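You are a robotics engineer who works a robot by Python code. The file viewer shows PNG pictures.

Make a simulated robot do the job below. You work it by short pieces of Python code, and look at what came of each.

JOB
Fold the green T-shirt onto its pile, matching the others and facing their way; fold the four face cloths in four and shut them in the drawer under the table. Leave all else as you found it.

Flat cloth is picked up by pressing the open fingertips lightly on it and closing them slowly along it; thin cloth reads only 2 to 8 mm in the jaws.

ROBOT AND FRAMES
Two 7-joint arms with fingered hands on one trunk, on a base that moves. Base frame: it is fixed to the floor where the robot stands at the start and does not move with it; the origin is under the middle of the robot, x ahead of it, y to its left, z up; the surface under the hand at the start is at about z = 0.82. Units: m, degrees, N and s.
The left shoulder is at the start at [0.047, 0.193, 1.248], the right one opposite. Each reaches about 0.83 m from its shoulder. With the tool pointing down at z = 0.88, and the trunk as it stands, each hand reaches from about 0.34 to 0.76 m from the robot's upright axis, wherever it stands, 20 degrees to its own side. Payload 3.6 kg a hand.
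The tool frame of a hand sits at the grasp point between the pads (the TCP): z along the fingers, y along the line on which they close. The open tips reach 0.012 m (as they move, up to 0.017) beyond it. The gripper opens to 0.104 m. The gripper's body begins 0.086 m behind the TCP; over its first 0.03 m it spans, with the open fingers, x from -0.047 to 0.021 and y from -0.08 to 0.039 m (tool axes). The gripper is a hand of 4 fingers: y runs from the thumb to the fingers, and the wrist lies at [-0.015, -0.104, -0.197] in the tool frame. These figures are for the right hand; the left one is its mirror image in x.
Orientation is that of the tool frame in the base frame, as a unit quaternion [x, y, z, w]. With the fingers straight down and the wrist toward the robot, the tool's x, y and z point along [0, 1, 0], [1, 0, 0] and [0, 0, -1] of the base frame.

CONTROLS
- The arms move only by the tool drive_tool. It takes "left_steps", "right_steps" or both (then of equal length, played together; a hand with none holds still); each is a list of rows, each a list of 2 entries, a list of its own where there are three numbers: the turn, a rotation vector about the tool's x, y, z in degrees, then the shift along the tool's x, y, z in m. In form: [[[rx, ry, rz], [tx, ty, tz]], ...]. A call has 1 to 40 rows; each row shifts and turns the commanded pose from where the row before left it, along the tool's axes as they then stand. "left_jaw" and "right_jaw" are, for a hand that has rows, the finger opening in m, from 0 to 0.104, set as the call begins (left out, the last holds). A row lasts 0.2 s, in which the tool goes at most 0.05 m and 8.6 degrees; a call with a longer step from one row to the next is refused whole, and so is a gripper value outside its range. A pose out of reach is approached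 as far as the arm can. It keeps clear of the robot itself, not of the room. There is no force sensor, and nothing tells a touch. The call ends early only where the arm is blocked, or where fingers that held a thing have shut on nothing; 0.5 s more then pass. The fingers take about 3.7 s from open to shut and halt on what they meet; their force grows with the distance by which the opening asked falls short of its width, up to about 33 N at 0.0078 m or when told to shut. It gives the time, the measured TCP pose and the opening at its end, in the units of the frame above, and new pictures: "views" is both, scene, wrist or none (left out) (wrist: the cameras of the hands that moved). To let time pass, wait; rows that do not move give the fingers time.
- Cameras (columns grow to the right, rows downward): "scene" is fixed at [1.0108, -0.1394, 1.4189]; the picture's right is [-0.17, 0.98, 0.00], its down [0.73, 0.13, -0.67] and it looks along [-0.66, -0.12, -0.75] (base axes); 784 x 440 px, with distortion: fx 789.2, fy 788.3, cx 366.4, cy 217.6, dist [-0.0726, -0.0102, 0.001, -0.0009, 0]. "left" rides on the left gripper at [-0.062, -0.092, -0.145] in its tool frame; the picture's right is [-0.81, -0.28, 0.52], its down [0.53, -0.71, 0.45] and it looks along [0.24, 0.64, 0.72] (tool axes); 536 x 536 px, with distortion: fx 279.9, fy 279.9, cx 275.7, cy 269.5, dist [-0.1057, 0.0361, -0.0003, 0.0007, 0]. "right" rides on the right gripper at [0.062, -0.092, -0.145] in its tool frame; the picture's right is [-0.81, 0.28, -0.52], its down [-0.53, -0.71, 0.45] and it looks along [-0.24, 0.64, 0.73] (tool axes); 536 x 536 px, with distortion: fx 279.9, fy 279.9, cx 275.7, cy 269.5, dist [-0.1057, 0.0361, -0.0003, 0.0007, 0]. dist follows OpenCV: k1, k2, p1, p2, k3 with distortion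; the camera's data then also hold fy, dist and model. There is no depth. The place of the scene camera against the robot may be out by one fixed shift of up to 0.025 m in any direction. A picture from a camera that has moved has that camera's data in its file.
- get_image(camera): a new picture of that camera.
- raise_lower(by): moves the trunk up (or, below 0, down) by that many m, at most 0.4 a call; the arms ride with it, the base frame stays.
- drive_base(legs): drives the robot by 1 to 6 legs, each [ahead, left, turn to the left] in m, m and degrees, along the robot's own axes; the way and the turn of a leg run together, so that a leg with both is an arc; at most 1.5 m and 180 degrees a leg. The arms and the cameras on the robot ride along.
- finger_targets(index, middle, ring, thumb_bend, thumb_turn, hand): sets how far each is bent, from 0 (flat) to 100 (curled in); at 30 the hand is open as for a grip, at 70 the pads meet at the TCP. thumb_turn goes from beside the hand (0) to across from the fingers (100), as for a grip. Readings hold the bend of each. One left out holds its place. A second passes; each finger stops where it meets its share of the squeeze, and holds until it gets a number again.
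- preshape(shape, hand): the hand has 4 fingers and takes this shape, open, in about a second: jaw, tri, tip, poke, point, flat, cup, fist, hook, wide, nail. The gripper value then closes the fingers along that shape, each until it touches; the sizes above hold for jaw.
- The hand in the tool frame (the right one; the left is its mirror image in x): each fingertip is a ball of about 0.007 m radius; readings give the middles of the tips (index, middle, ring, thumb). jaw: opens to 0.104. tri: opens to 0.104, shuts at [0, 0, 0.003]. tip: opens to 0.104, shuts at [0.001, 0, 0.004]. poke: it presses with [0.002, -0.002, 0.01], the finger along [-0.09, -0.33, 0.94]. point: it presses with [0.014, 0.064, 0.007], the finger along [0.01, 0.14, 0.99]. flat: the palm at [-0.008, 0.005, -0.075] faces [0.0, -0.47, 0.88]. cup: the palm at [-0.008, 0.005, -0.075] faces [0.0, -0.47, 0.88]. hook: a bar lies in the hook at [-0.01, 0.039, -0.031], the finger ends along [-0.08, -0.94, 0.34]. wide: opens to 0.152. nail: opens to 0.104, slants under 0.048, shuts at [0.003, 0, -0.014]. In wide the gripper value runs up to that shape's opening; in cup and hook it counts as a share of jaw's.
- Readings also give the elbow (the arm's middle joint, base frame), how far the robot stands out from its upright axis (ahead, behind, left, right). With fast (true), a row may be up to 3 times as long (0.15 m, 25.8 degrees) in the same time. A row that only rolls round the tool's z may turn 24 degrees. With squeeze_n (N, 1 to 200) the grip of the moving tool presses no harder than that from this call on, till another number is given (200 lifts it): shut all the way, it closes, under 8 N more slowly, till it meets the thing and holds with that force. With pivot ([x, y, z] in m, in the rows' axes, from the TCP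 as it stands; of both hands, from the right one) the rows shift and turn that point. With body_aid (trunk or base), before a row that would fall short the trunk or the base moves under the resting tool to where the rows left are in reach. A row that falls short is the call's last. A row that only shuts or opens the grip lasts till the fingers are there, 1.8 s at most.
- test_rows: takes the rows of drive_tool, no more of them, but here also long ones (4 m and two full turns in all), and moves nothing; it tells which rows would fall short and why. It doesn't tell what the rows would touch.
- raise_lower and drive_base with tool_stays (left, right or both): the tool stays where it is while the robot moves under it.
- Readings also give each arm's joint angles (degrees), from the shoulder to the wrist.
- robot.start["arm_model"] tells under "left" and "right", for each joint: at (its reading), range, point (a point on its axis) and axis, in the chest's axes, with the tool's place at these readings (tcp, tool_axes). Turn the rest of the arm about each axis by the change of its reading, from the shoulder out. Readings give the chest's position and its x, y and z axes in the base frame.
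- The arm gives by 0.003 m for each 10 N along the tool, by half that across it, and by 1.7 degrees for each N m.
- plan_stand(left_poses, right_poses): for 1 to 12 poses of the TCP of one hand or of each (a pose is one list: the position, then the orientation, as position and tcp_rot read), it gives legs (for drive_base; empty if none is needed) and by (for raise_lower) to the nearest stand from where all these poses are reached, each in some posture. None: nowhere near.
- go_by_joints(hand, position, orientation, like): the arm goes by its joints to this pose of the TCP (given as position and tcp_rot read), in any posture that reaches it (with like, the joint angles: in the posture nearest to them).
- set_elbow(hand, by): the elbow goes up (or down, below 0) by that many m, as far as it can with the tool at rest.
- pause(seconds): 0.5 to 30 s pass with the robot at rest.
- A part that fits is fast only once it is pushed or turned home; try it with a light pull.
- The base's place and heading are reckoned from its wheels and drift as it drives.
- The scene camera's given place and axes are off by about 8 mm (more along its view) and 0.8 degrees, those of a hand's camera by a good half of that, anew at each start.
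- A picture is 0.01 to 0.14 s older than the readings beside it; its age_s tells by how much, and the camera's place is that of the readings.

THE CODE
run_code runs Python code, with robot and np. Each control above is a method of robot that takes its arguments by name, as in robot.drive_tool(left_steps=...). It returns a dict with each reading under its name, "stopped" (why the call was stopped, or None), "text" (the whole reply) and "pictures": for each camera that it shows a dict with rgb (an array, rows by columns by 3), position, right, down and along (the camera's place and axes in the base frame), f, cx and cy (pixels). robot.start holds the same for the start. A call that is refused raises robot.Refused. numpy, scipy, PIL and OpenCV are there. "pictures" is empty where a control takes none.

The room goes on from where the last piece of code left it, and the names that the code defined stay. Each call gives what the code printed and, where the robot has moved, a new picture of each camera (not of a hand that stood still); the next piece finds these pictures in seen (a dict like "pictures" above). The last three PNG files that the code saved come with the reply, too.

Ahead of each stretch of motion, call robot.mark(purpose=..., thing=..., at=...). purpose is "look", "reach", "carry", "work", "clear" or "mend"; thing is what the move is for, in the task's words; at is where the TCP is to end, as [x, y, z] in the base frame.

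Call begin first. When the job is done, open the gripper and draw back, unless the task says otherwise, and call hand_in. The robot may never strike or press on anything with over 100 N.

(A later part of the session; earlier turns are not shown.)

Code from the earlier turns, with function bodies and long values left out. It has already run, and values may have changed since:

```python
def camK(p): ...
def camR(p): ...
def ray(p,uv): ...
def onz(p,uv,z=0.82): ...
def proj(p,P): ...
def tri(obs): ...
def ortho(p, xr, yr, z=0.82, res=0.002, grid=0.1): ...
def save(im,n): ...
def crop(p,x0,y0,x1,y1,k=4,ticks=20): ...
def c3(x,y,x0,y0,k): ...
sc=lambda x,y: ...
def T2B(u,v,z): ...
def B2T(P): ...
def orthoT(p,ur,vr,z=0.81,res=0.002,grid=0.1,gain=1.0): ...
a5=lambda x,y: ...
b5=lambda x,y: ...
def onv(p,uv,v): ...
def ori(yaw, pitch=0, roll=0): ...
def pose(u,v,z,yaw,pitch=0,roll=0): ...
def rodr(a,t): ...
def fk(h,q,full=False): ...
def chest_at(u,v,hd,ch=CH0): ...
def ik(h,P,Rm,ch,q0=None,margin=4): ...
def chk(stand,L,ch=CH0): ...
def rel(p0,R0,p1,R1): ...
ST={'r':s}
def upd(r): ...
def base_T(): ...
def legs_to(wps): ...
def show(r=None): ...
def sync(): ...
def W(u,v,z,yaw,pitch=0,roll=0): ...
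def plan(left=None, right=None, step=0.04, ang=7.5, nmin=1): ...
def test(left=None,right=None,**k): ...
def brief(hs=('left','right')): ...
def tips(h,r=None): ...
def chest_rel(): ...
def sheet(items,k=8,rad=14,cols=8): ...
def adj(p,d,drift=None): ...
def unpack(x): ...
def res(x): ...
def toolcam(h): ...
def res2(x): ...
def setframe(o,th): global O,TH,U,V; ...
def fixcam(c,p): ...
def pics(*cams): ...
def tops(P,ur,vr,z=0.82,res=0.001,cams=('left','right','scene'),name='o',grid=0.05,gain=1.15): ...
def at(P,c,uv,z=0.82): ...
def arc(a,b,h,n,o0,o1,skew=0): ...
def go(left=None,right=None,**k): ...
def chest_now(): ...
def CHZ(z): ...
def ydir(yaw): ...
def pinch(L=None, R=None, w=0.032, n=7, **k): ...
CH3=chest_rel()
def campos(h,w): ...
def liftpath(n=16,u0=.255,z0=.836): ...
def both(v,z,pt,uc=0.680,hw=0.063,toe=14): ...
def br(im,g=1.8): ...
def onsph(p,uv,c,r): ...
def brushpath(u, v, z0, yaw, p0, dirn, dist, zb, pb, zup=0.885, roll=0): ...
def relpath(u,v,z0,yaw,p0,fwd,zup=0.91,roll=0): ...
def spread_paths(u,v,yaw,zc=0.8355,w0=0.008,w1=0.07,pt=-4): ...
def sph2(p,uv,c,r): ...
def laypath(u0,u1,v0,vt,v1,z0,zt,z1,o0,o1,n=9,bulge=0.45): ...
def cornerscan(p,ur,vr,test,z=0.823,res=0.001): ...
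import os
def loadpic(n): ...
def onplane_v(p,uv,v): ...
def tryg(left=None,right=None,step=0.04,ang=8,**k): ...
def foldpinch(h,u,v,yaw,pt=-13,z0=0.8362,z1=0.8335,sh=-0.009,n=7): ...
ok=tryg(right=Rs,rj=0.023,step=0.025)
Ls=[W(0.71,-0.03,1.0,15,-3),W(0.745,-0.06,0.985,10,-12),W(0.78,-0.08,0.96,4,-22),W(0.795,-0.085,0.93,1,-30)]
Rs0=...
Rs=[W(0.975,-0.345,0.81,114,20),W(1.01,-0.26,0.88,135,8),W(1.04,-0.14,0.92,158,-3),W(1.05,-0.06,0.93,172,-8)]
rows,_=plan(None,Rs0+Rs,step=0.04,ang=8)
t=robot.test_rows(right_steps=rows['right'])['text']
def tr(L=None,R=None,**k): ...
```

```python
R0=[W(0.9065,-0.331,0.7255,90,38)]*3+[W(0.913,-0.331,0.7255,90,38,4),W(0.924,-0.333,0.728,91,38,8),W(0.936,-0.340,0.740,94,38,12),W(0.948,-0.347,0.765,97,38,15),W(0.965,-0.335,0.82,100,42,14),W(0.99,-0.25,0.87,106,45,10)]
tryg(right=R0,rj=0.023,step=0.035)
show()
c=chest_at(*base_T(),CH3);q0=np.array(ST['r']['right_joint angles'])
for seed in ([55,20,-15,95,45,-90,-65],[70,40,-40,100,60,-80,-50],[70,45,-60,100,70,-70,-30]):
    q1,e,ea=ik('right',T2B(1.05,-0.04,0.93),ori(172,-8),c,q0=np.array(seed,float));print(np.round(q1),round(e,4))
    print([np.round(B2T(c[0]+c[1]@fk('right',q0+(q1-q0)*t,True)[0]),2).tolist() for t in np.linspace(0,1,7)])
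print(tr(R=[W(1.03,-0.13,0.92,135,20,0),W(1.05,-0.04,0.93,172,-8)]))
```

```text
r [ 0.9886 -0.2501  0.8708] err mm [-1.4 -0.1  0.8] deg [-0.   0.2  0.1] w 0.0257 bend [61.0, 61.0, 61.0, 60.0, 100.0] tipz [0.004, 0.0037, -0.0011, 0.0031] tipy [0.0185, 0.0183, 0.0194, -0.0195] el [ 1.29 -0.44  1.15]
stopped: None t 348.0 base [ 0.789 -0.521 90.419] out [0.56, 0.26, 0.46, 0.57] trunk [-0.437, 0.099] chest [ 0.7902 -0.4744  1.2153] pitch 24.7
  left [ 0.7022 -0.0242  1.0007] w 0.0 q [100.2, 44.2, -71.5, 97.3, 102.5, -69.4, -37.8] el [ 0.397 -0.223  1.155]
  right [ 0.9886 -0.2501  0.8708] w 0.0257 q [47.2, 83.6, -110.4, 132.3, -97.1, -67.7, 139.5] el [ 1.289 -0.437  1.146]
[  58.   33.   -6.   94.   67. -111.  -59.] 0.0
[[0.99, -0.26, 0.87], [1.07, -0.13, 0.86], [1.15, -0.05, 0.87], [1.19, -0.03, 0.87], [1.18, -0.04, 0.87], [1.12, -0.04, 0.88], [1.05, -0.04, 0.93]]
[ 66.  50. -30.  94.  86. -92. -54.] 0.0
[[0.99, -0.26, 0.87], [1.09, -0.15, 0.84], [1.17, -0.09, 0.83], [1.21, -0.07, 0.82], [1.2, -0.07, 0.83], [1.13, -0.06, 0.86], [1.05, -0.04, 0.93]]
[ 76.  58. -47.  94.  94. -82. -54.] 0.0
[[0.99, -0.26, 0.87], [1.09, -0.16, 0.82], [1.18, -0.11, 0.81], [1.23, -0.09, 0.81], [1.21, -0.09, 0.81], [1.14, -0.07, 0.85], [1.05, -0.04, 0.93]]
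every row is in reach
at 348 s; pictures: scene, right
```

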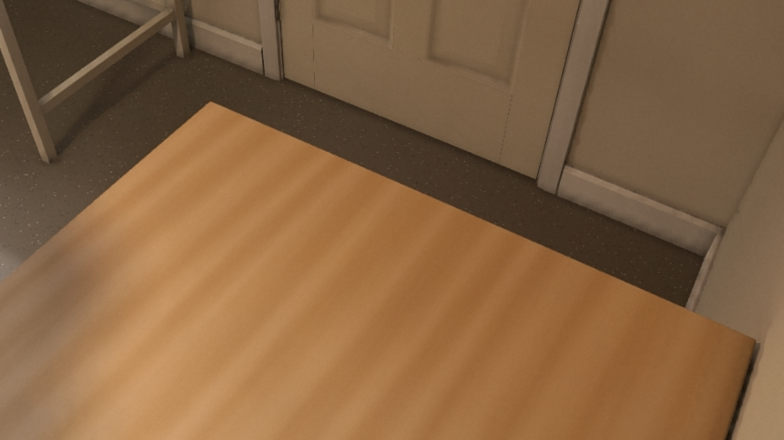

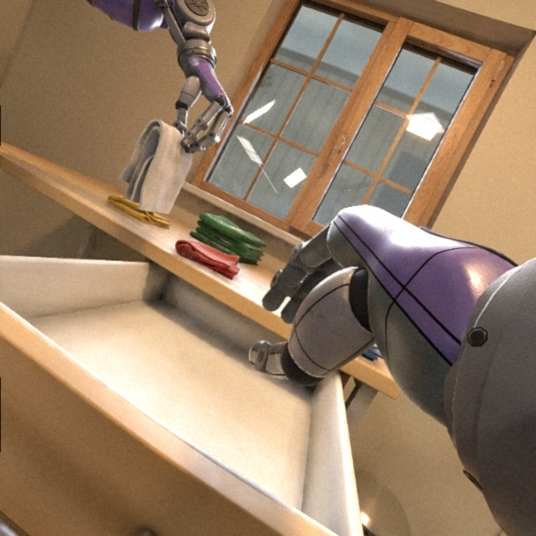

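```python
Q=pics('left','right')
save(np.hstack([br(crop(Q['right'],0,230,400,536,k=2),1.2),np.pad(br(crop(Q['left'],260,100,536,400,k=2),1.0),((0,12),(0,0),(0,0)))]),'z')
X,e=tri([(Q['right'],(303,503)),(Q['left'],(403,159))]);print('floor FR',B2T(X),e)
for z in (0.70,0.71): print(z,'floor BL',at(Q,'right',(148,302),z),'FL',at(Q,'right',(28,318),z),'right wall',at(Q,'right',(312,420),z))
print('top BL',at(Q,'right',(152,263),0.77))
Ls=[W(0.745,-0.06,0.985,10,-12),W(0.78,-0.08,0.96,4,-24),W(0.80,-0.085,0.90,1,-35)]
robot.mark(purpose='carry',thing='white face cloth (folded)',at=list(map(float,T2B(0.845,-0.062,0.725))))
tryg(left=Ls,step=0.04)
Q=pics('left','right')
```

```text
floor FR [ 1.0582 -0.2428  0.7492] [0.0152, 0.0152]
0.7 floor BL [0.7242 0.0531 0.7   ] FL [ 0.7184 -0.1766  0.7   ] right wall [ 1.0921 -0.0012  0.7   ]
0.71 floor BL [0.7373 0.0305 0.71  ] FL [ 0.7317 -0.1884  0.71  ] right wall [ 1.0881 -0.0212  0.71  ]
top BL [0.6911 0.0608 0.77  ]
l [ 0.7991 -0.0862  0.9001] err mm [-0.9 -1.2  0.1] deg [ 0.1 -0.  -0.1] w 0.0 bend [70.0, 71.0, 72.0, 65.0, 100.0] tipz [0.0039, 0.0039, 0.0003, 0.0041] tipy [0.0017, 0.0002, 0.0001, -0.0157] el [ 0.55 -0.15  1.15]
at 352 s; pictures: scene, left, z.png
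```

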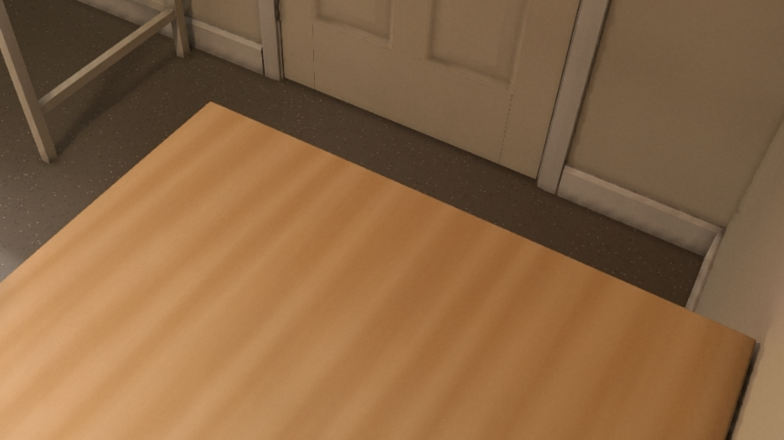

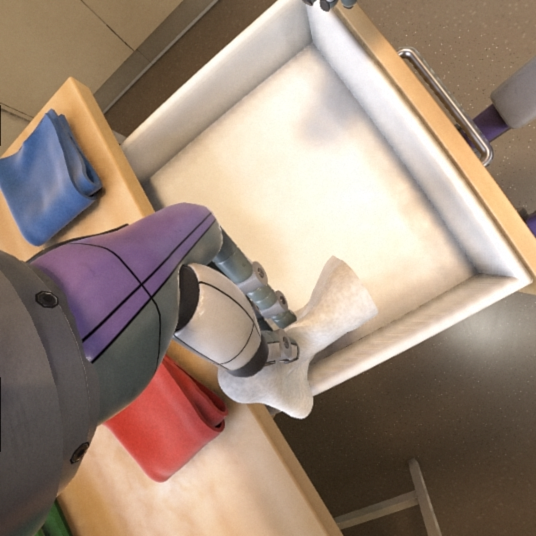

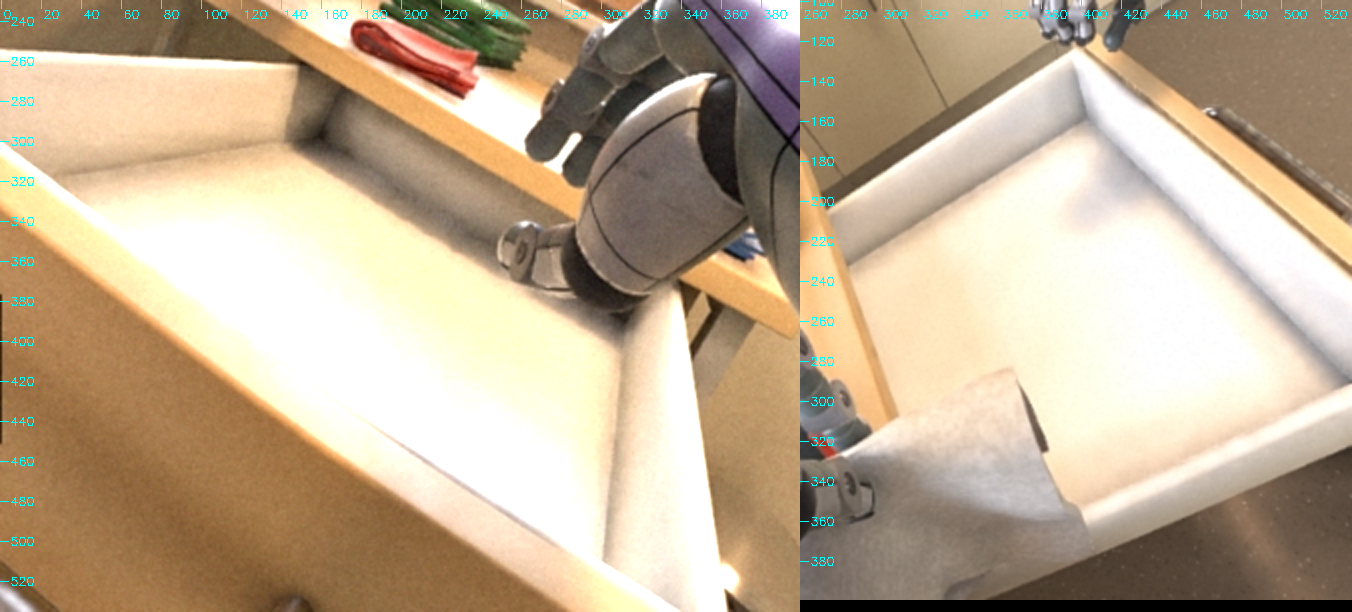

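```python
Qa=loadpic(sorted(f for f in os.listdir('pics') if f.endswith('left.json'))[-1][:-5])
old=[f[:-5] for f in sorted(os.listdir('pics')) if f.endswith('left.json')]
for n in old[::-1]:
    j=loadpic(n)
    if abs(B2T(j['position'])[2]-B2T(Q['left']['position'])[2])>0.03: break
Qo=fixcam('left',j);print(n)
X,e=tri([(Qo,(403,159)),(Q['left'],(312,42))]);print('floor FR',B2T(X),e)
for z in (0.70,): print('FL',at(Q,'left',(478,275),z),'FR',at(Q,'left',(312,42),z),'BLr',at(Q,'right',(162,299),z))
save(np.hstack([br(crop(Q['right'],0,100,260,360,k=3),1.2),br(crop(Q['left'],190,200,450,460,k=3),1.1)]),'z')
```

```text
582_left
floor FR [ 1.0921 -0.2634  0.6971] [0.0007, 0.0007]
FL [ 0.7129 -0.2682  0.7   ] FR [ 1.0899 -0.2633  0.7   ] BLr [0.7214 0.1055 0.7   ]
at 352 s; pictures: z.png
```

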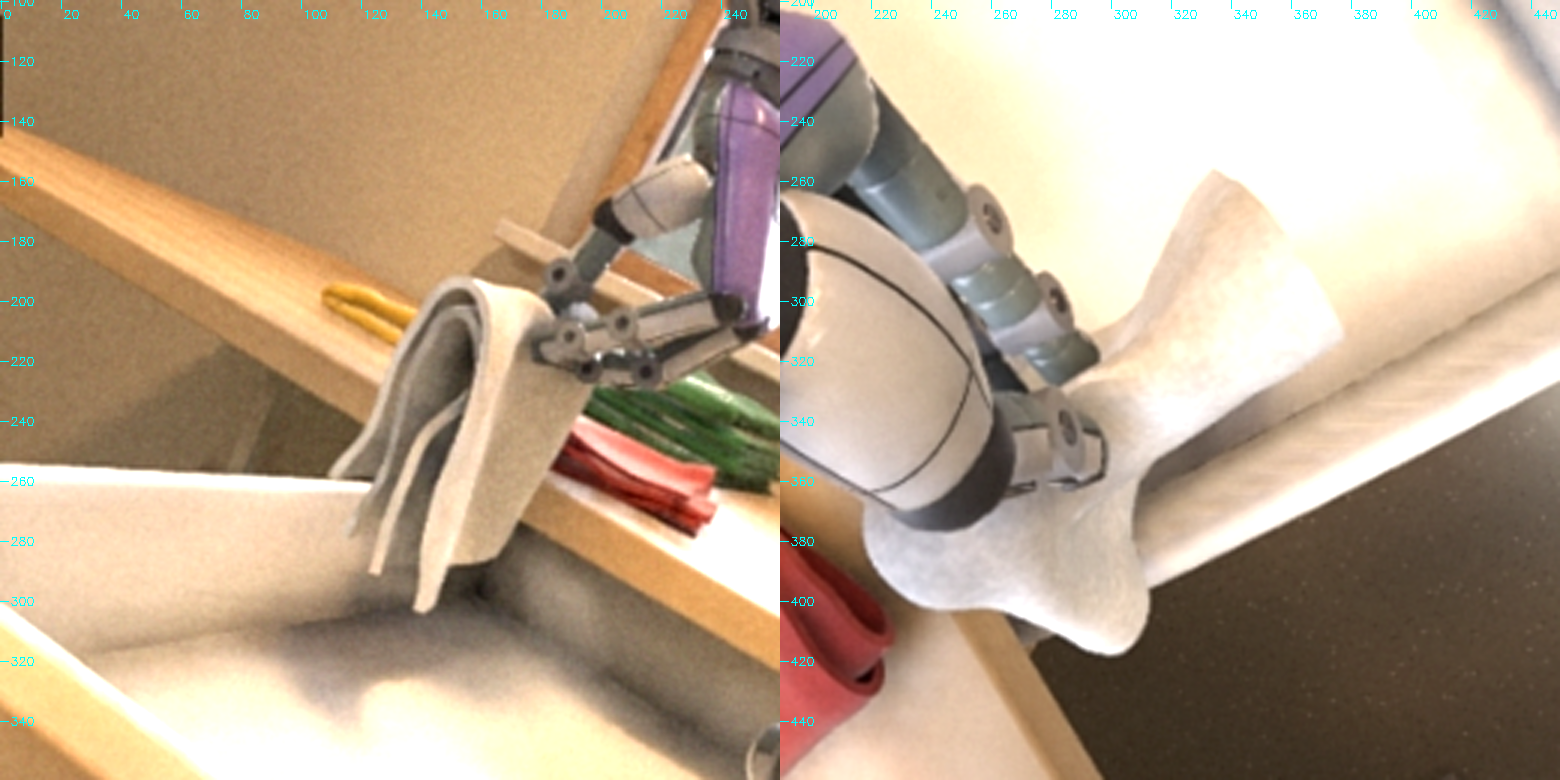

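```python
print([np.round(onplane_v(Q['right'],uv,-0.148),3) for uv in ((141,302),(124,290),(116,278),(111,258),(156,193))])
Ls=[W(0.787,-0.081,0.865,1,-35),W(0.778,-0.077,0.84,1,-35),W(0.781,-0.074,0.822,1,-35),W(0.796,-0.07,0.806,1,-35),W(0.815,-0.067,0.791,1,-35),W(0.835,-0.064,0.775,1,-35),W(0.853,-0.061,0.758,1,-35),W(0.868,-0.059,0.742,1,-35),W(0.877,-0.058,0.729,1,-35)]
tryg(left=Ls,step=0.04)
Q=pics('left','right')
save(np.hstack([br(crop(Q['right'],40,200,300,460,k=3),1.1),br(crop(Q['left'],190,240,450,500,k=3),1.0)]),'z')
```

```text
[array([ 0.832, -0.148,  0.784]), array([ 0.805, -0.148,  0.785]), array([ 0.788, -0.148,  0.792]), array([ 0.77 , -0.148,  0.81 ]), array([ 0.789, -0.148,  0.905])]
l [ 0.8764 -0.059   0.7291] err mm [-0.6 -1.   0.1] deg [ 0.1 -0.  -0.1] w 0.0 bend [70.0, 71.0, 72.0, 65.0, 100.0] tipz [0.0039, 0.0039, 0.0003, 0.0041] tipy [0.0017, 0.0002, 0.0001, -0.0157] el [ 0.68 -0.2   1.05]
at 357 s; pictures: scene, left, z.png
```

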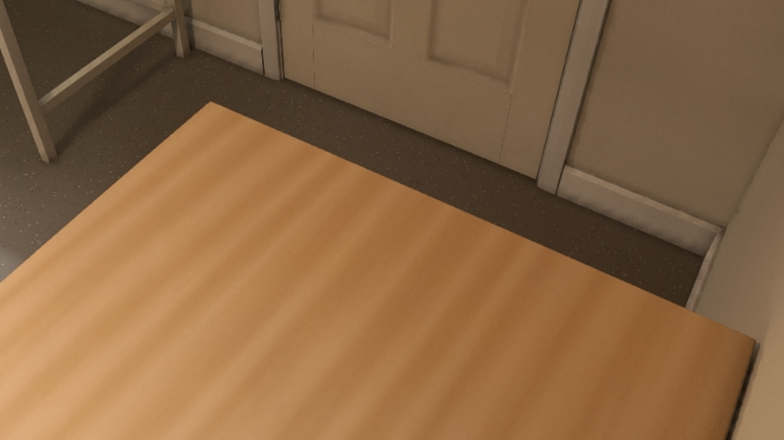

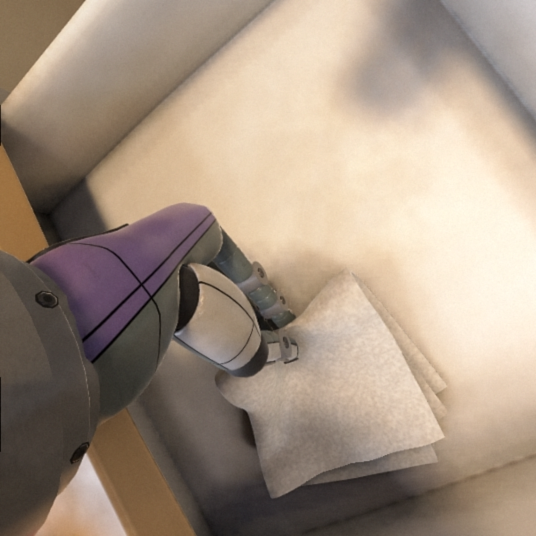

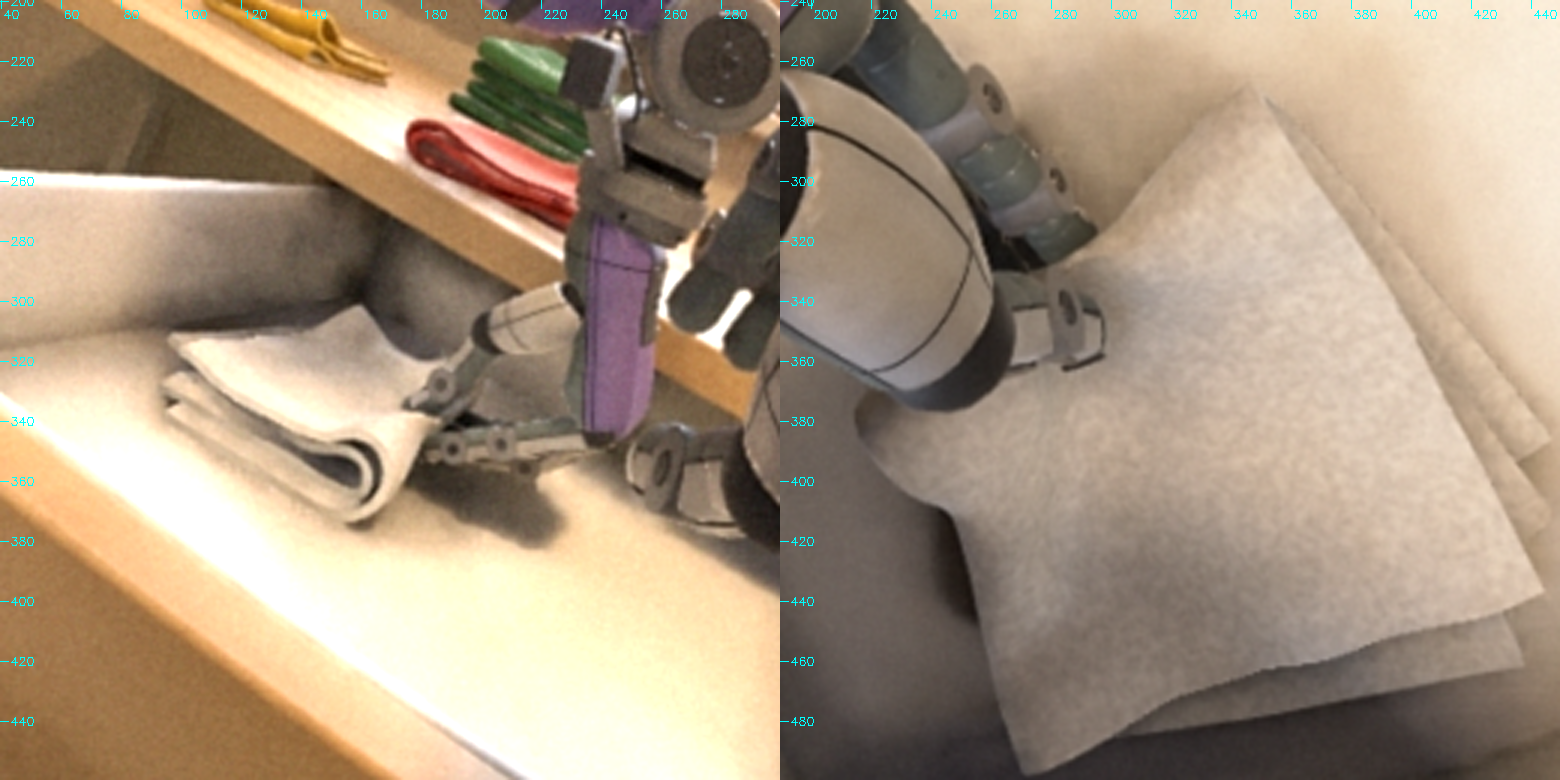

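```python
robot.mark(purpose='clear',thing='white face cloth (folded)',at=list(map(float,T2B(0.88,-0.075,0.87))))
Ls=[W(0.877,-0.058,0.729,1,-35)]*2+[W(0.879,-0.058,0.731,1,-35),W(0.886,-0.058,0.735,1,-35),W(0.897,-0.06,0.745,1,-33),W(0.9,-0.065,0.77,2,-27),W(0.87,-0.07,0.83,4,-14),W(0.80,-0.05,0.89,8,0)]
tryg(left=Ls,lj=0.03,step=0.04)
Q=pics('left','right')
save(orthoT(Q['left'],(0.66,1.14),(-0.3,0.06),z=0.71,res=0.0007,grid=0.05,gain=1.0),'o')
Rb=[W(1.03,-0.13,0.92,135,20,0),W(1.05,-0.0,0.93,172,-8),W(1.04,0.1,0.88,178,-13,-8),W(1.035,0.10,0.836,178,-13,-8)]
print(tr(R=Rb))
Rc=[W(1.05,0.08,0.97,178,-20),W(1.03,-0.08,0.9,180,-35),W(1.03,-0.075,0.83,180,-35),W(0.94,-0.05,0.729,180,-35)]
print(tr(R=Rb+Rc))
```

```text
l [ 0.7988 -0.0513  0.8908] err mm [-1.2 -1.3  0.8] deg [-0.3  0.   0.3] w 0.0317 bend [59.0, 59.0, 59.0, 58.0, 100.0] tipz [0.0045, 0.0041, 0.0001, 0.0031] tipy [0.0221, 0.022, 0.0224, -0.023] el [ 0.45 -0.21  1.08]
every row is in reach
every row is in reach
at 360 s; pictures: scene, left, o.png
```

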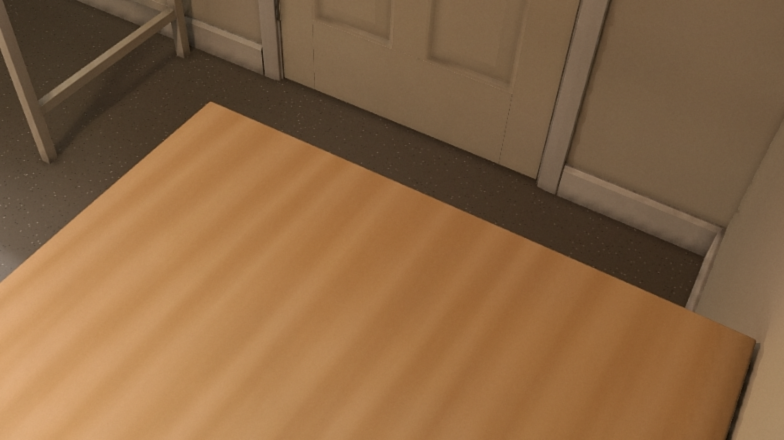

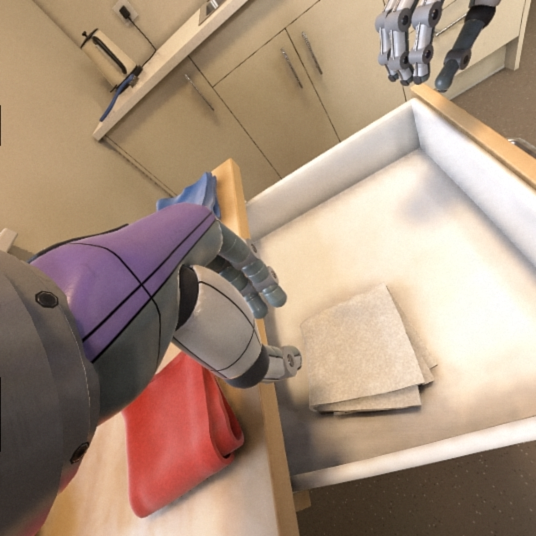

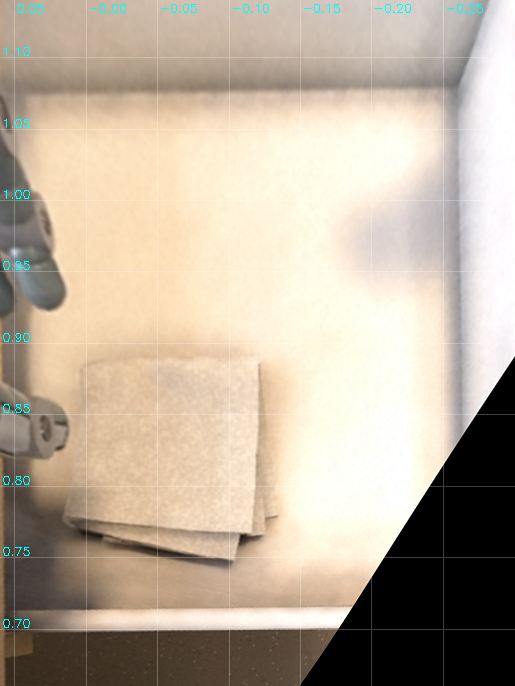

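```python
robot.mark(purpose='reach',thing='red and blue face cloths (folded)',at=list(map(float,T2B(1.04,0.1,0.885))))
Rs=[W(1.03,-0.13,0.92,135,20,0),W(1.05,-0.0,0.92,168,-6),W(1.04,0.095,0.885,180,-13,-4)]
Ls=[W(0.775,-0.02,0.895,10,4),W(0.75,0.04,0.895,13,9),W(0.737,0.085,0.885,15,13)]
tryg(Ls,Rs,lj=0.042,rj=0.042,step=0.04);show()
Q=pics('left','right')
save(np.hstack([orthoT(Q['left'],(0.66,0.92),(-0.02,0.24),z=0.83,res=0.0004,grid=0.02,gain=1.1),orthoT(Q['right'],(0.95,1.21),(-0.02,0.24),z=0.83,res=0.0004,grid=0.02,gain=1.1)]),'o')
```

```text
l [0.736  0.0846 0.8851] err mm [-1.  -0.4  0.1] deg [-0.2  0.1  0.3] w 0.0422 bend [54.0, 54.0, 54.0, 53.0, 100.0] tipz [0.0038, 0.0039, -0.0004, 0.0035] tipy [0.0274, 0.0274, 0.0271, -0.029] el [ 0.48 -0.2   1.07]
r [1.039  0.0955 0.8862] err mm [-1.   0.5  1.2] deg [-0.1  0.1 -0.3] w 0.0436 bend [54.0, 54.0, 54.0, 52.0, 100.0] tipz [0.0037, 0.0032, -0.0004, 0.0032] tipy [0.028, 0.0278, 0.0288, -0.0296] el [ 1.13 -0.19  1.13]
stopped: None t 363.4 base [ 0.789 -0.521 90.419] out [0.66, 0.26, 0.39, 0.42] trunk [-0.437, 0.099] chest [ 0.7902 -0.4743  1.2151] pitch 24.7
  left [0.736  0.0846 0.8851] w 0.0422 q [83.3, 26.8, -59.3, 63.3, 99.8, -58.3, -59.3] el [ 0.476 -0.204  1.069]
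  right [1.039  0.0955 0.8862] w 0.0436 q [97.5, 34.1, -73.4, 47.5, -81.6, 77.6, 97.1] el [ 1.131 -0.188  1.134]
at 363 s; pictures: scene, right, left, o.png
```

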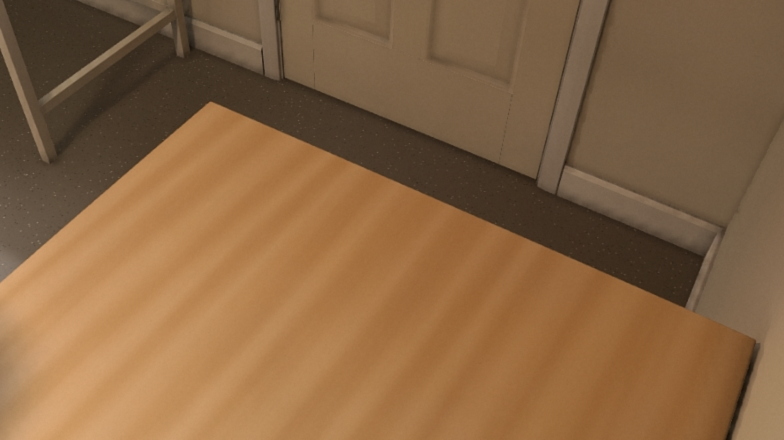

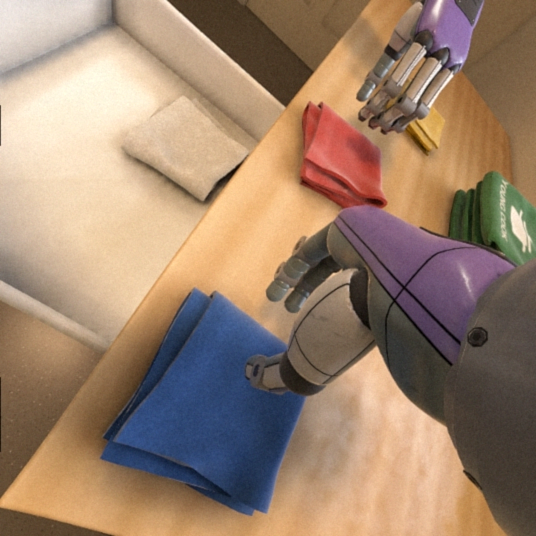

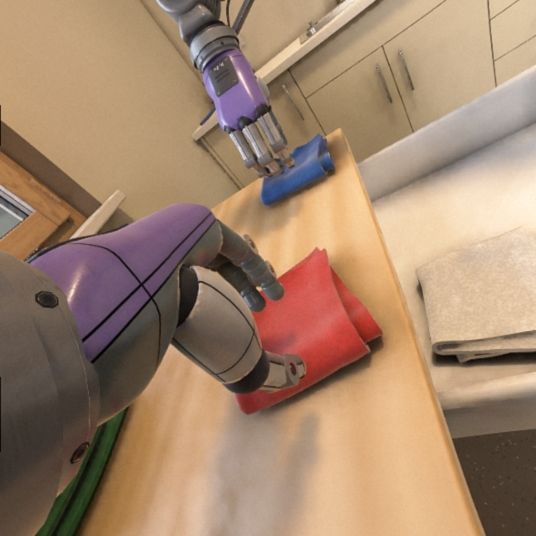

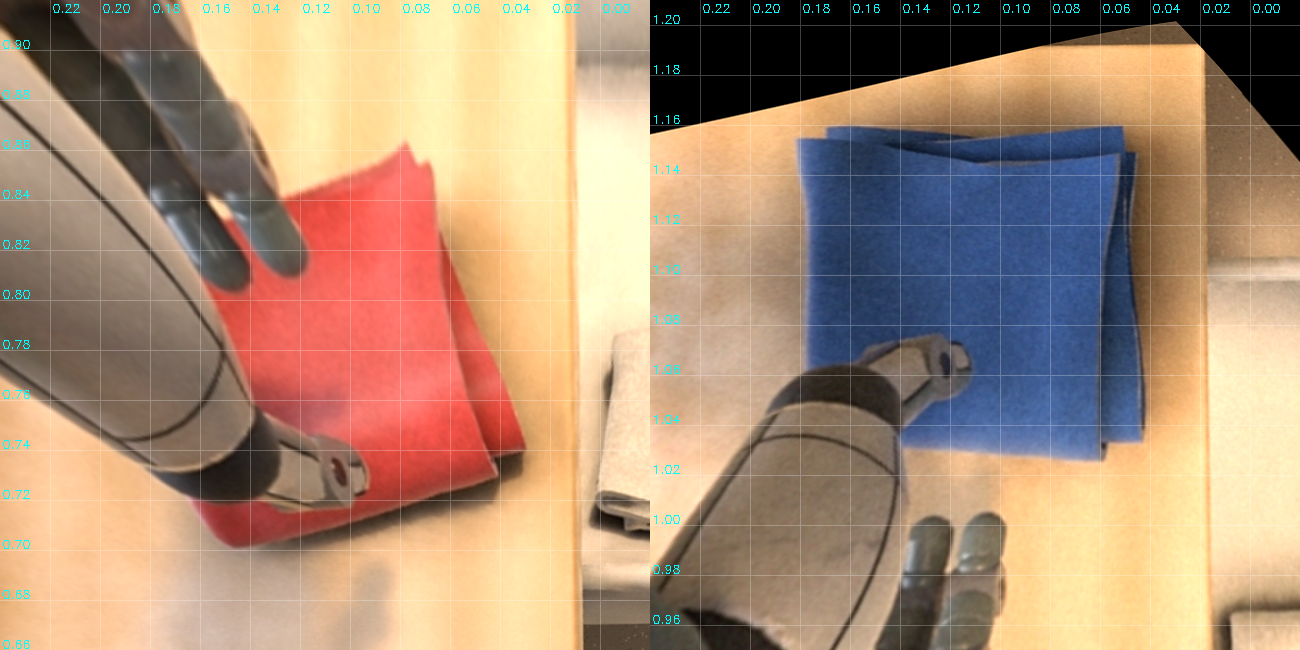

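```python
def foldpinch2(L=None,R=None,n=9):
    G={h:g for h,g in (('left',L),('right',R)) if g}
    go(**{h:[W(g[0],g[1],0.8372,g[2],g[3],g[5])] for h,g in G.items()},step=0.014)
    a={}
    for h,(u,v,yaw,pt,sh,rl) in G.items():
        d=ydir(yaw);a[h]=[W(u+d[0]*sh*f,v+d[1]*sh*f,0.8372-0.003*f,yaw,pt,rl) for f in [min(1,(i+1)/(n-2)) for i in range(n)]];a[h[0]+'j']=0
    go(**a)
foldpinch2(L=(0.7337,0.098,15,13,0.014,0),R=(1.047,0.108,177,-13,-0.014,-3))
Q=pics('left','right')
save(np.hstack([br(crop(Q['left'],190,220,430,460,k=3),1.2),br(crop(Q['right'],100,240,340,480,k=3),1.3)]),'z')
```

```text
l [0.7332 0.0976 0.8386] err mm [-0.5 -0.4  1.4] deg [-0.2  0.2  0.3] w 0.0422 bend [54.0, 54.0, 54.0, 53.0, 100.0] tipz [0.0038, 0.0039, -0.0004, 0.0035] tipy [0.0274, 0.0274, 0.0271, -0.029] el [ 0.51 -0.2   1.06]
r [1.0461 0.1077 0.8387] err mm [-0.9 -0.3  1.5] deg [-0.  -0.4  0.1] w 0.0438 bend [54.0, 54.0, 54.0, 52.0, 100.0] tipz [0.0037, 0.0032, -0.0004, 0.0032] tipy [0.028, 0.0278, 0.0288, -0.0296] el [ 1.09 -0.17  1.12]
l [0.747  0.1012 0.8387] err mm [-0.3 -0.4  4.5] deg [-0.4  0.3  0.3] w 0.0059 bend [70.0, 69.0, 70.0, 65.0, 100.0] tipz [0.0038, 0.0032, 0.0017, 0.0025] tipy [0.0084, 0.009, 0.0046, -0.0126] el [ 0.52 -0.19  1.06]
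r [1.0594 0.1081 0.8373] err mm [-1.6  0.8  3.1] deg [ 0.1 -0.5  0.2] w 0.0 bend [70.0, 71.0, 71.0, 67.0, 100.0] tipz [0.0046, 0.0049, 0.0015, 0.0042] tipy [0.0017, 0.0026, 0.0007, -0.0233] el [ 1.09 -0.17  1.12]
at 367 s; pictures: scene, right, left, z.png
```

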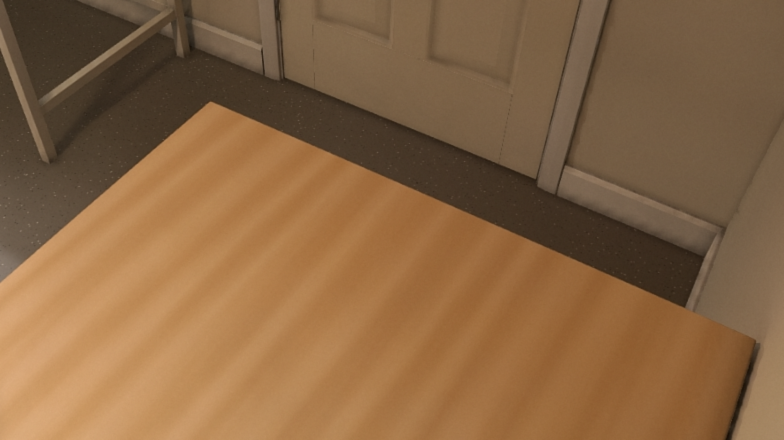

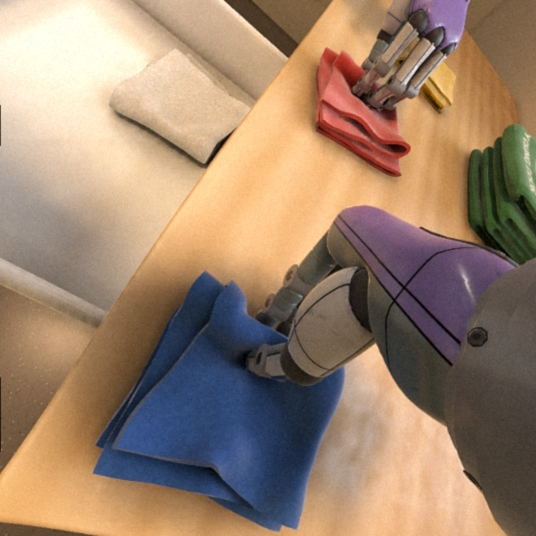

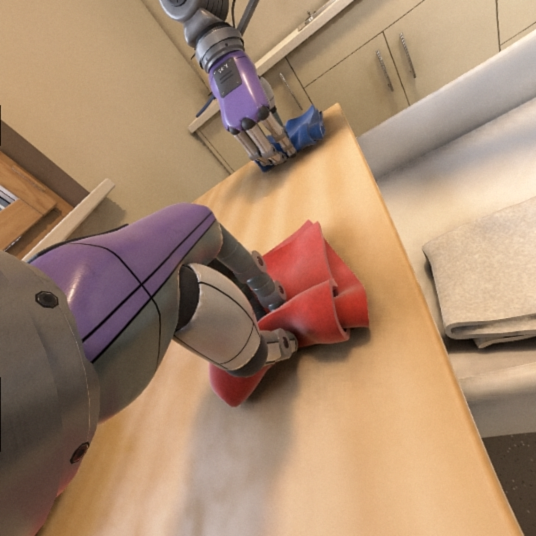

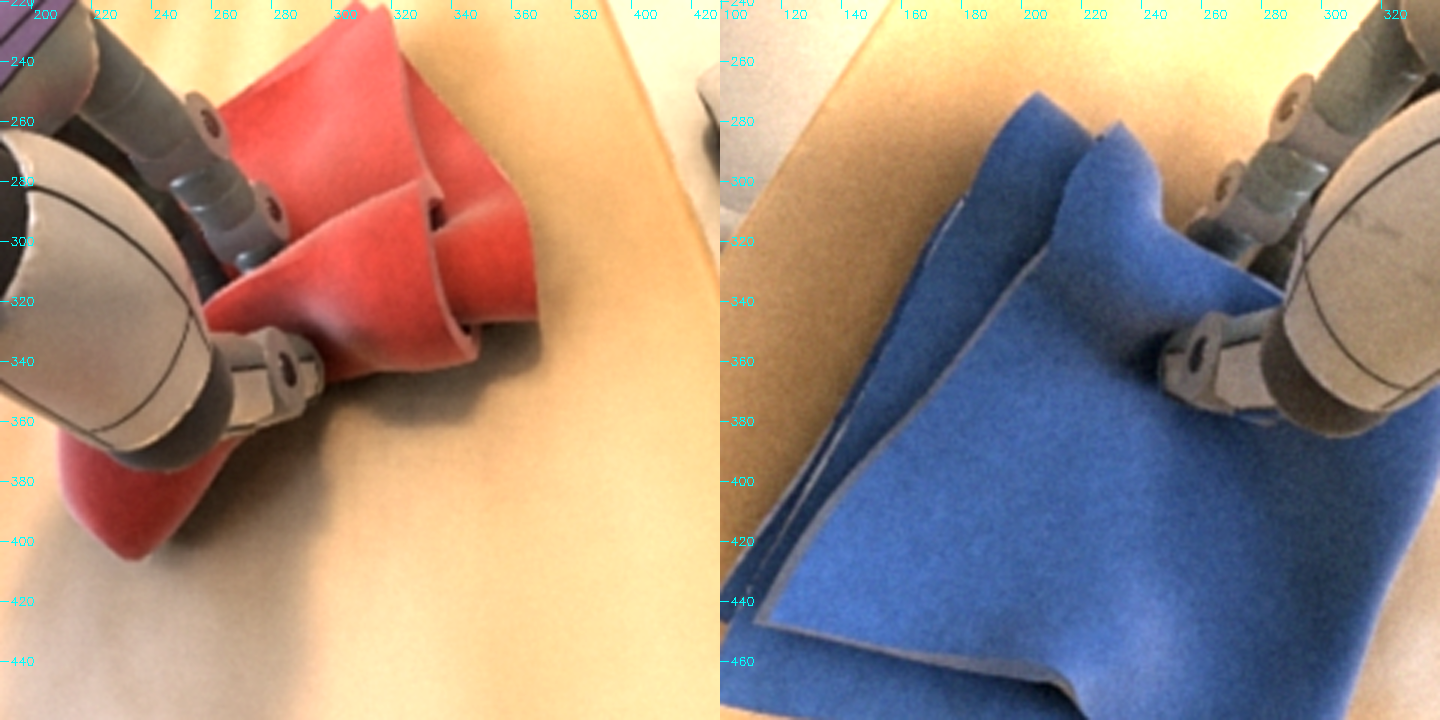

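```python
robot.mark(purpose='carry',thing='red and blue face cloths (folded)',at=list(map(float,T2B(1.03,-0.08,0.93))))
Ls=[W(0.749,0.101,0.85,15,13),W(0.76,0.10,0.885,14,10),W(0.775,0.09,0.93,12,4),W(0.785,0.06,0.965,9,-2)]
Rs=[W(1.062,0.107,0.85,177,-13,-3),W(1.07,0.103,0.885,177,-13,-3),W(1.075,0.09,0.93,178,-13,-2),W(1.07,0.06,0.965,179,-15,0)]
tryg(Ls,Rs,step=0.035)
Q=pics('left','right')
save(np.hstack([br(Q['left']['rgb'],1.2),br(Q['right']['rgb'],1.3)]),'lr')
```

```text
l [0.7844 0.0586 0.9652] err mm [-0.6 -1.4  0.2] deg [-0.1 -0.2 -0.2] w 0.0 bend [70.0, 71.0, 71.0, 67.0, 100.0] tipz [0.0036, 0.0044, 0.0018, 0.0032] tipy [0.0061, 0.0045, 0.0012, -0.013] el [ 0.51 -0.17  1.14]
r [1.0696 0.0602 0.9656] err mm [-0.4  0.2  0.6] deg [-0.2 -0.1 -0.1] w 0.0 bend [69.0, 71.0, 71.0, 64.0, 100.0] tipz [0.0039, 0.0049, 0.0015, 0.0038] tipy [0.0037, 0.0026, 0.0007, -0.019] el [ 1.18 -0.21  1.17]
at 369 s; pictures: scene, right, left, lr.png
```

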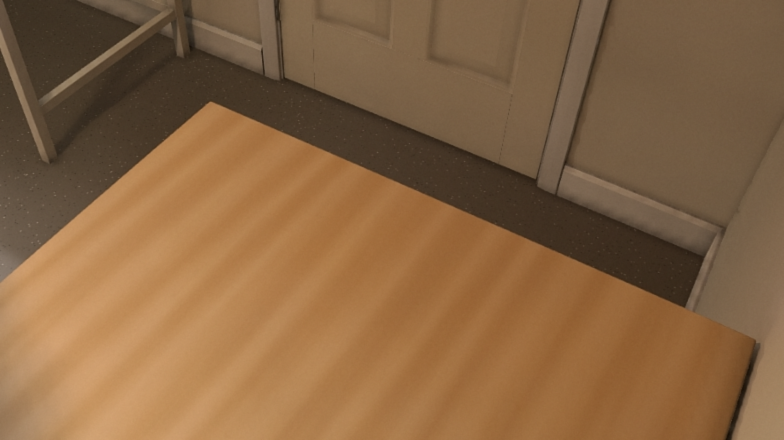

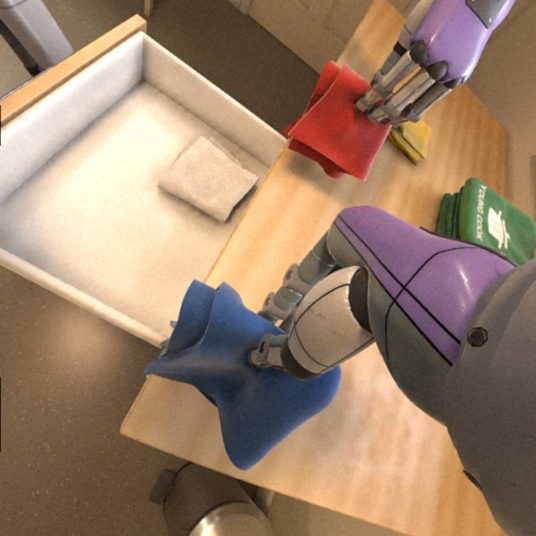

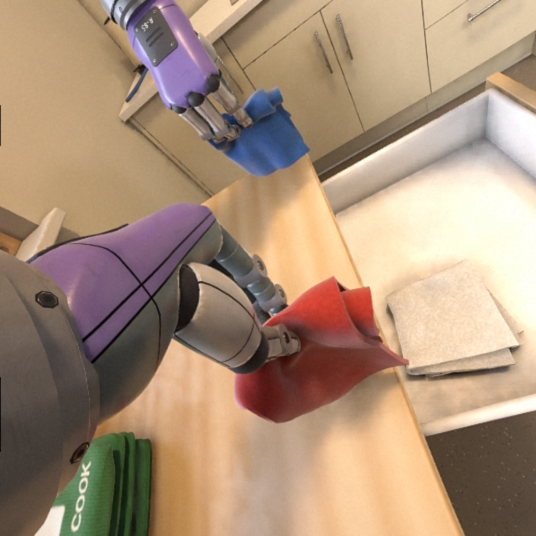

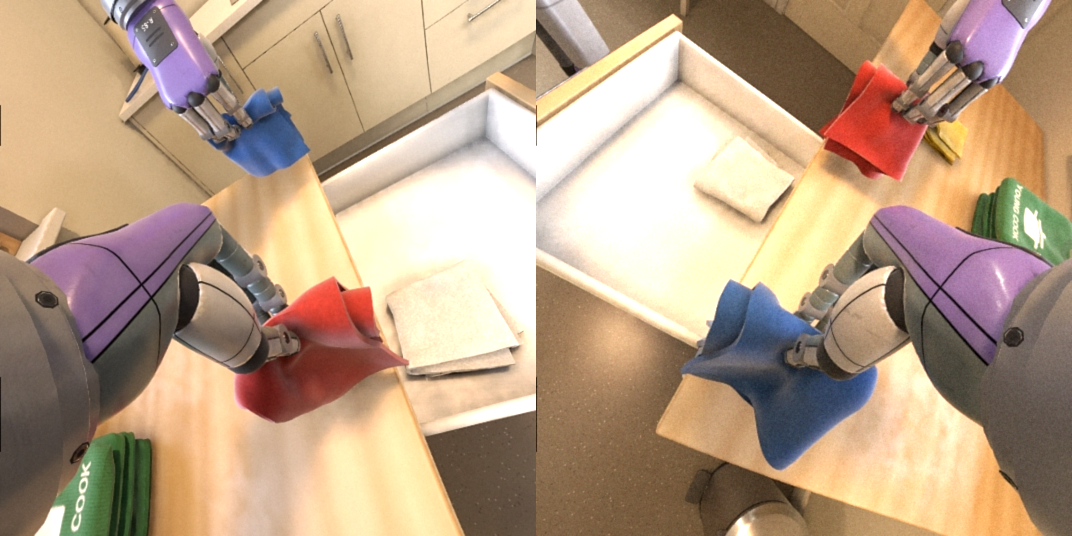

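```python
def laydrawer(ut,ue,v0,v1,yaw,pt,zt=0.81,ze=0.728,rl=0):
    s=np.sign(ue-ut);P=[W(ut+s*0.004,v0,zt+0.055,yaw,pt,rl),W(ut-s*0.002,v0,zt+0.03,yaw,pt,rl)]
    for f,g in ((0.02,-0.14),(0.16,0.06),(0.35,0.24),(0.55,0.43),(0.74,0.63),(0.9,0.83),(1,1)):
        P.append(W(ut+(ue-ut)*f,v0+(v1-v0)*f,zt+(ze-zt)*g,yaw,pt,rl))
    return P
La=[W(0.84,-0.02,0.96,6,5),W(0.95,-0.07,0.945,2,14),W(1.02,-0.08,0.90,1,20)]
Ra=[W(1.11,-0.02,0.97,175,-15),W(1.17,-0.13,0.975,168,-15),W(1.2,-0.2,0.975,165,-15)]
Lb=laydrawer(1.03,0.95,-0.08,-0.058,1,20)
print(tr(La,Ra));print(tr(La+Lb,Ra+[Ra[-1]]*len(Lb)))
Rb=[W(1.08,-0.12,0.96,180,-22),W(1.03,-0.19,0.92,181,-35)]+laydrawer(1.025,0.945,-0.195,-0.195,181,-35)
print(tr(R=Rb))
```

```text
every row is in reach
every row is in reach
every row is in reach
at 371 s; pictures: scene
```

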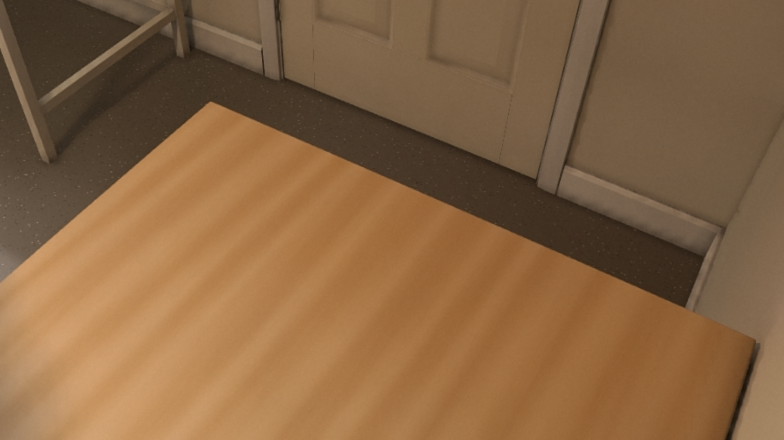

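```python
robot.mark(purpose='carry',thing='red face cloth (folded)',at=list(map(float,T2B(0.95,-0.058,0.728))))
La=[W(0.84,-0.02,0.96,6,5),W(0.95,-0.07,0.945,2,14,2),W(1.02,-0.083,0.90,1,20,3)]
Ra=[W(1.10,-0.02,0.97,177,-15),W(1.15,-0.13,0.975,174,-15),W(1.165,-0.2,0.975,172,-15)]
tryg(La,Ra,step=0.04)
Q=pics('left','right')
save(np.hstack([br(Q['left']['rgb'],1.1),br(Q['right']['rgb'],1.2)]),'lr')
```

```text
l [ 1.0201 -0.0834  0.9001] err mm [ 0.1 -0.4  0.1] deg [-0.  -0.   0.3] w 0.0 bend [68.0, 70.0, 71.0, 67.0, 100.0] tipz [0.0045, 0.0032, 0.0018, 0.0027] tipy [0.0072, 0.0065, 0.0012, -0.0112] el [ 0.59 -0.19  1.04]
r [ 1.1642 -0.1998  0.9751] err mm [-0.8  0.2  0.1] deg [-0.1 -0.3 -0.3] w 0.0 bend [69.0, 70.0, 71.0, 64.0, 100.0] tipz [0.0042, 0.0049, 0.0015, 0.0042] tipy [0.0027, 0.0026, 0.0007, -0.0191] el [ 1.29 -0.47  1.23]
at 374 s; pictures: scene, right, left, lr.png
```

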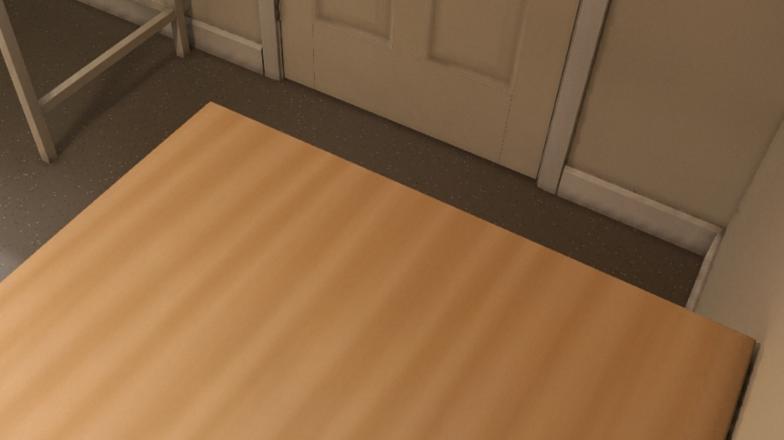

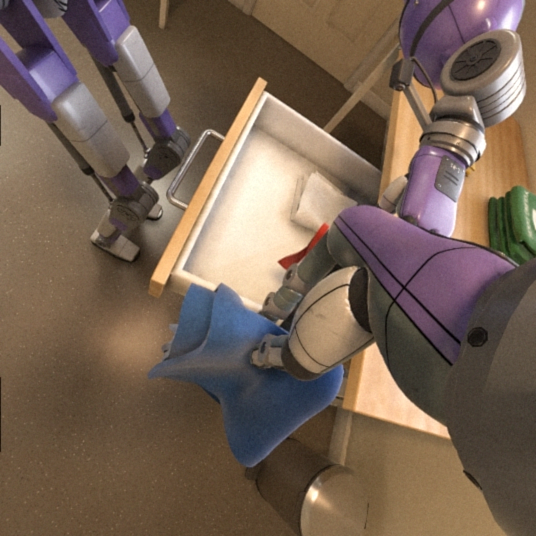

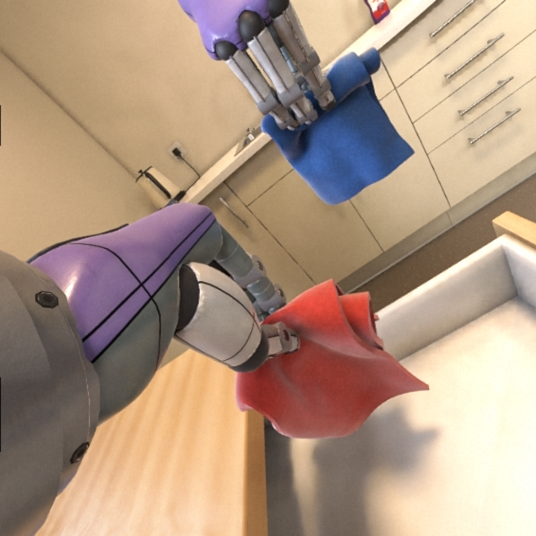

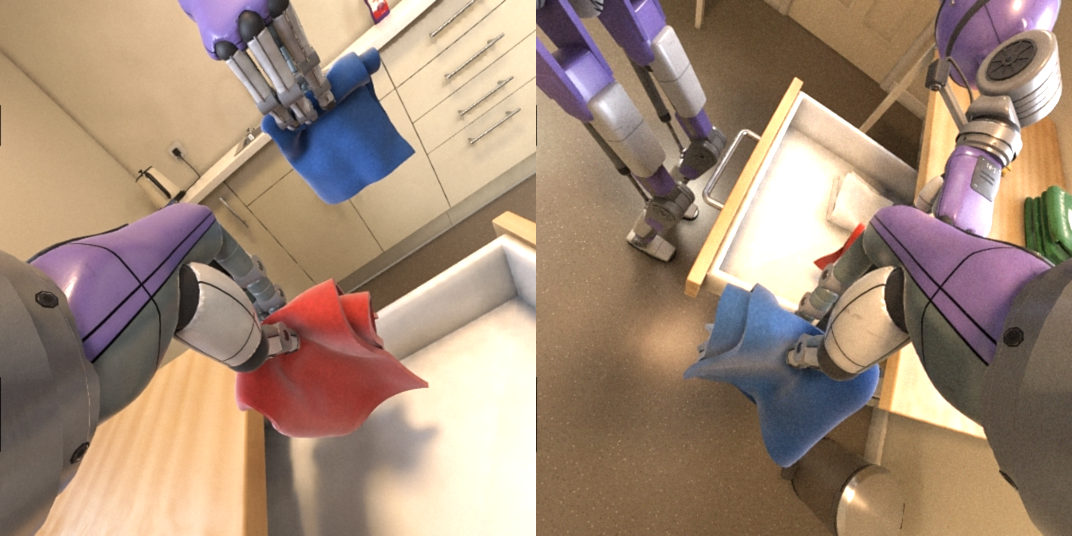

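```python
X,e=tri([(Q['left'],(428,388)),(Q['right'],(279,262))]);print(B2T(X),e)
Lb=[W(1.036,-0.08,0.868,1,20,3),W(1.044,-0.077,0.84,1,20,3),W(1.041,-0.074,0.82,1,20,4),W(1.026,-0.071,0.803,1,19,4),W(1.007,-0.068,0.788,1,18,5),W(0.988,-0.065,0.772,1,16,5),W(0.97,-0.062,0.756,1,14,5),W(0.956,-0.06,0.741,1,12,5),W(0.947,-0.058,0.729,1,11,5)]
tryg(left=Lb,step=0.04)
Q=pics('left','right')
save(np.hstack([br(Q['left']['rgb'],1.1),br(Q['right']['rgb'],1.2)]),'lr')
```

```text
[ 1.0146 -0.1361  0.7568] [0.0004, 0.0004]
l [ 0.9468 -0.0587  0.7294] err mm [-0.2 -0.7  0.4] deg [-0.   0.1 -0. ] w 0.0 bend [69.0, 70.0, 71.0, 67.0, 100.0] tipz [0.0051, 0.0032, 0.0018, 0.0028] tipy [0.0068, 0.0065, 0.0012, -0.0125] el [ 0.59 -0.23  0.99]
at 378 s; pictures: scene, left, lr.png
```

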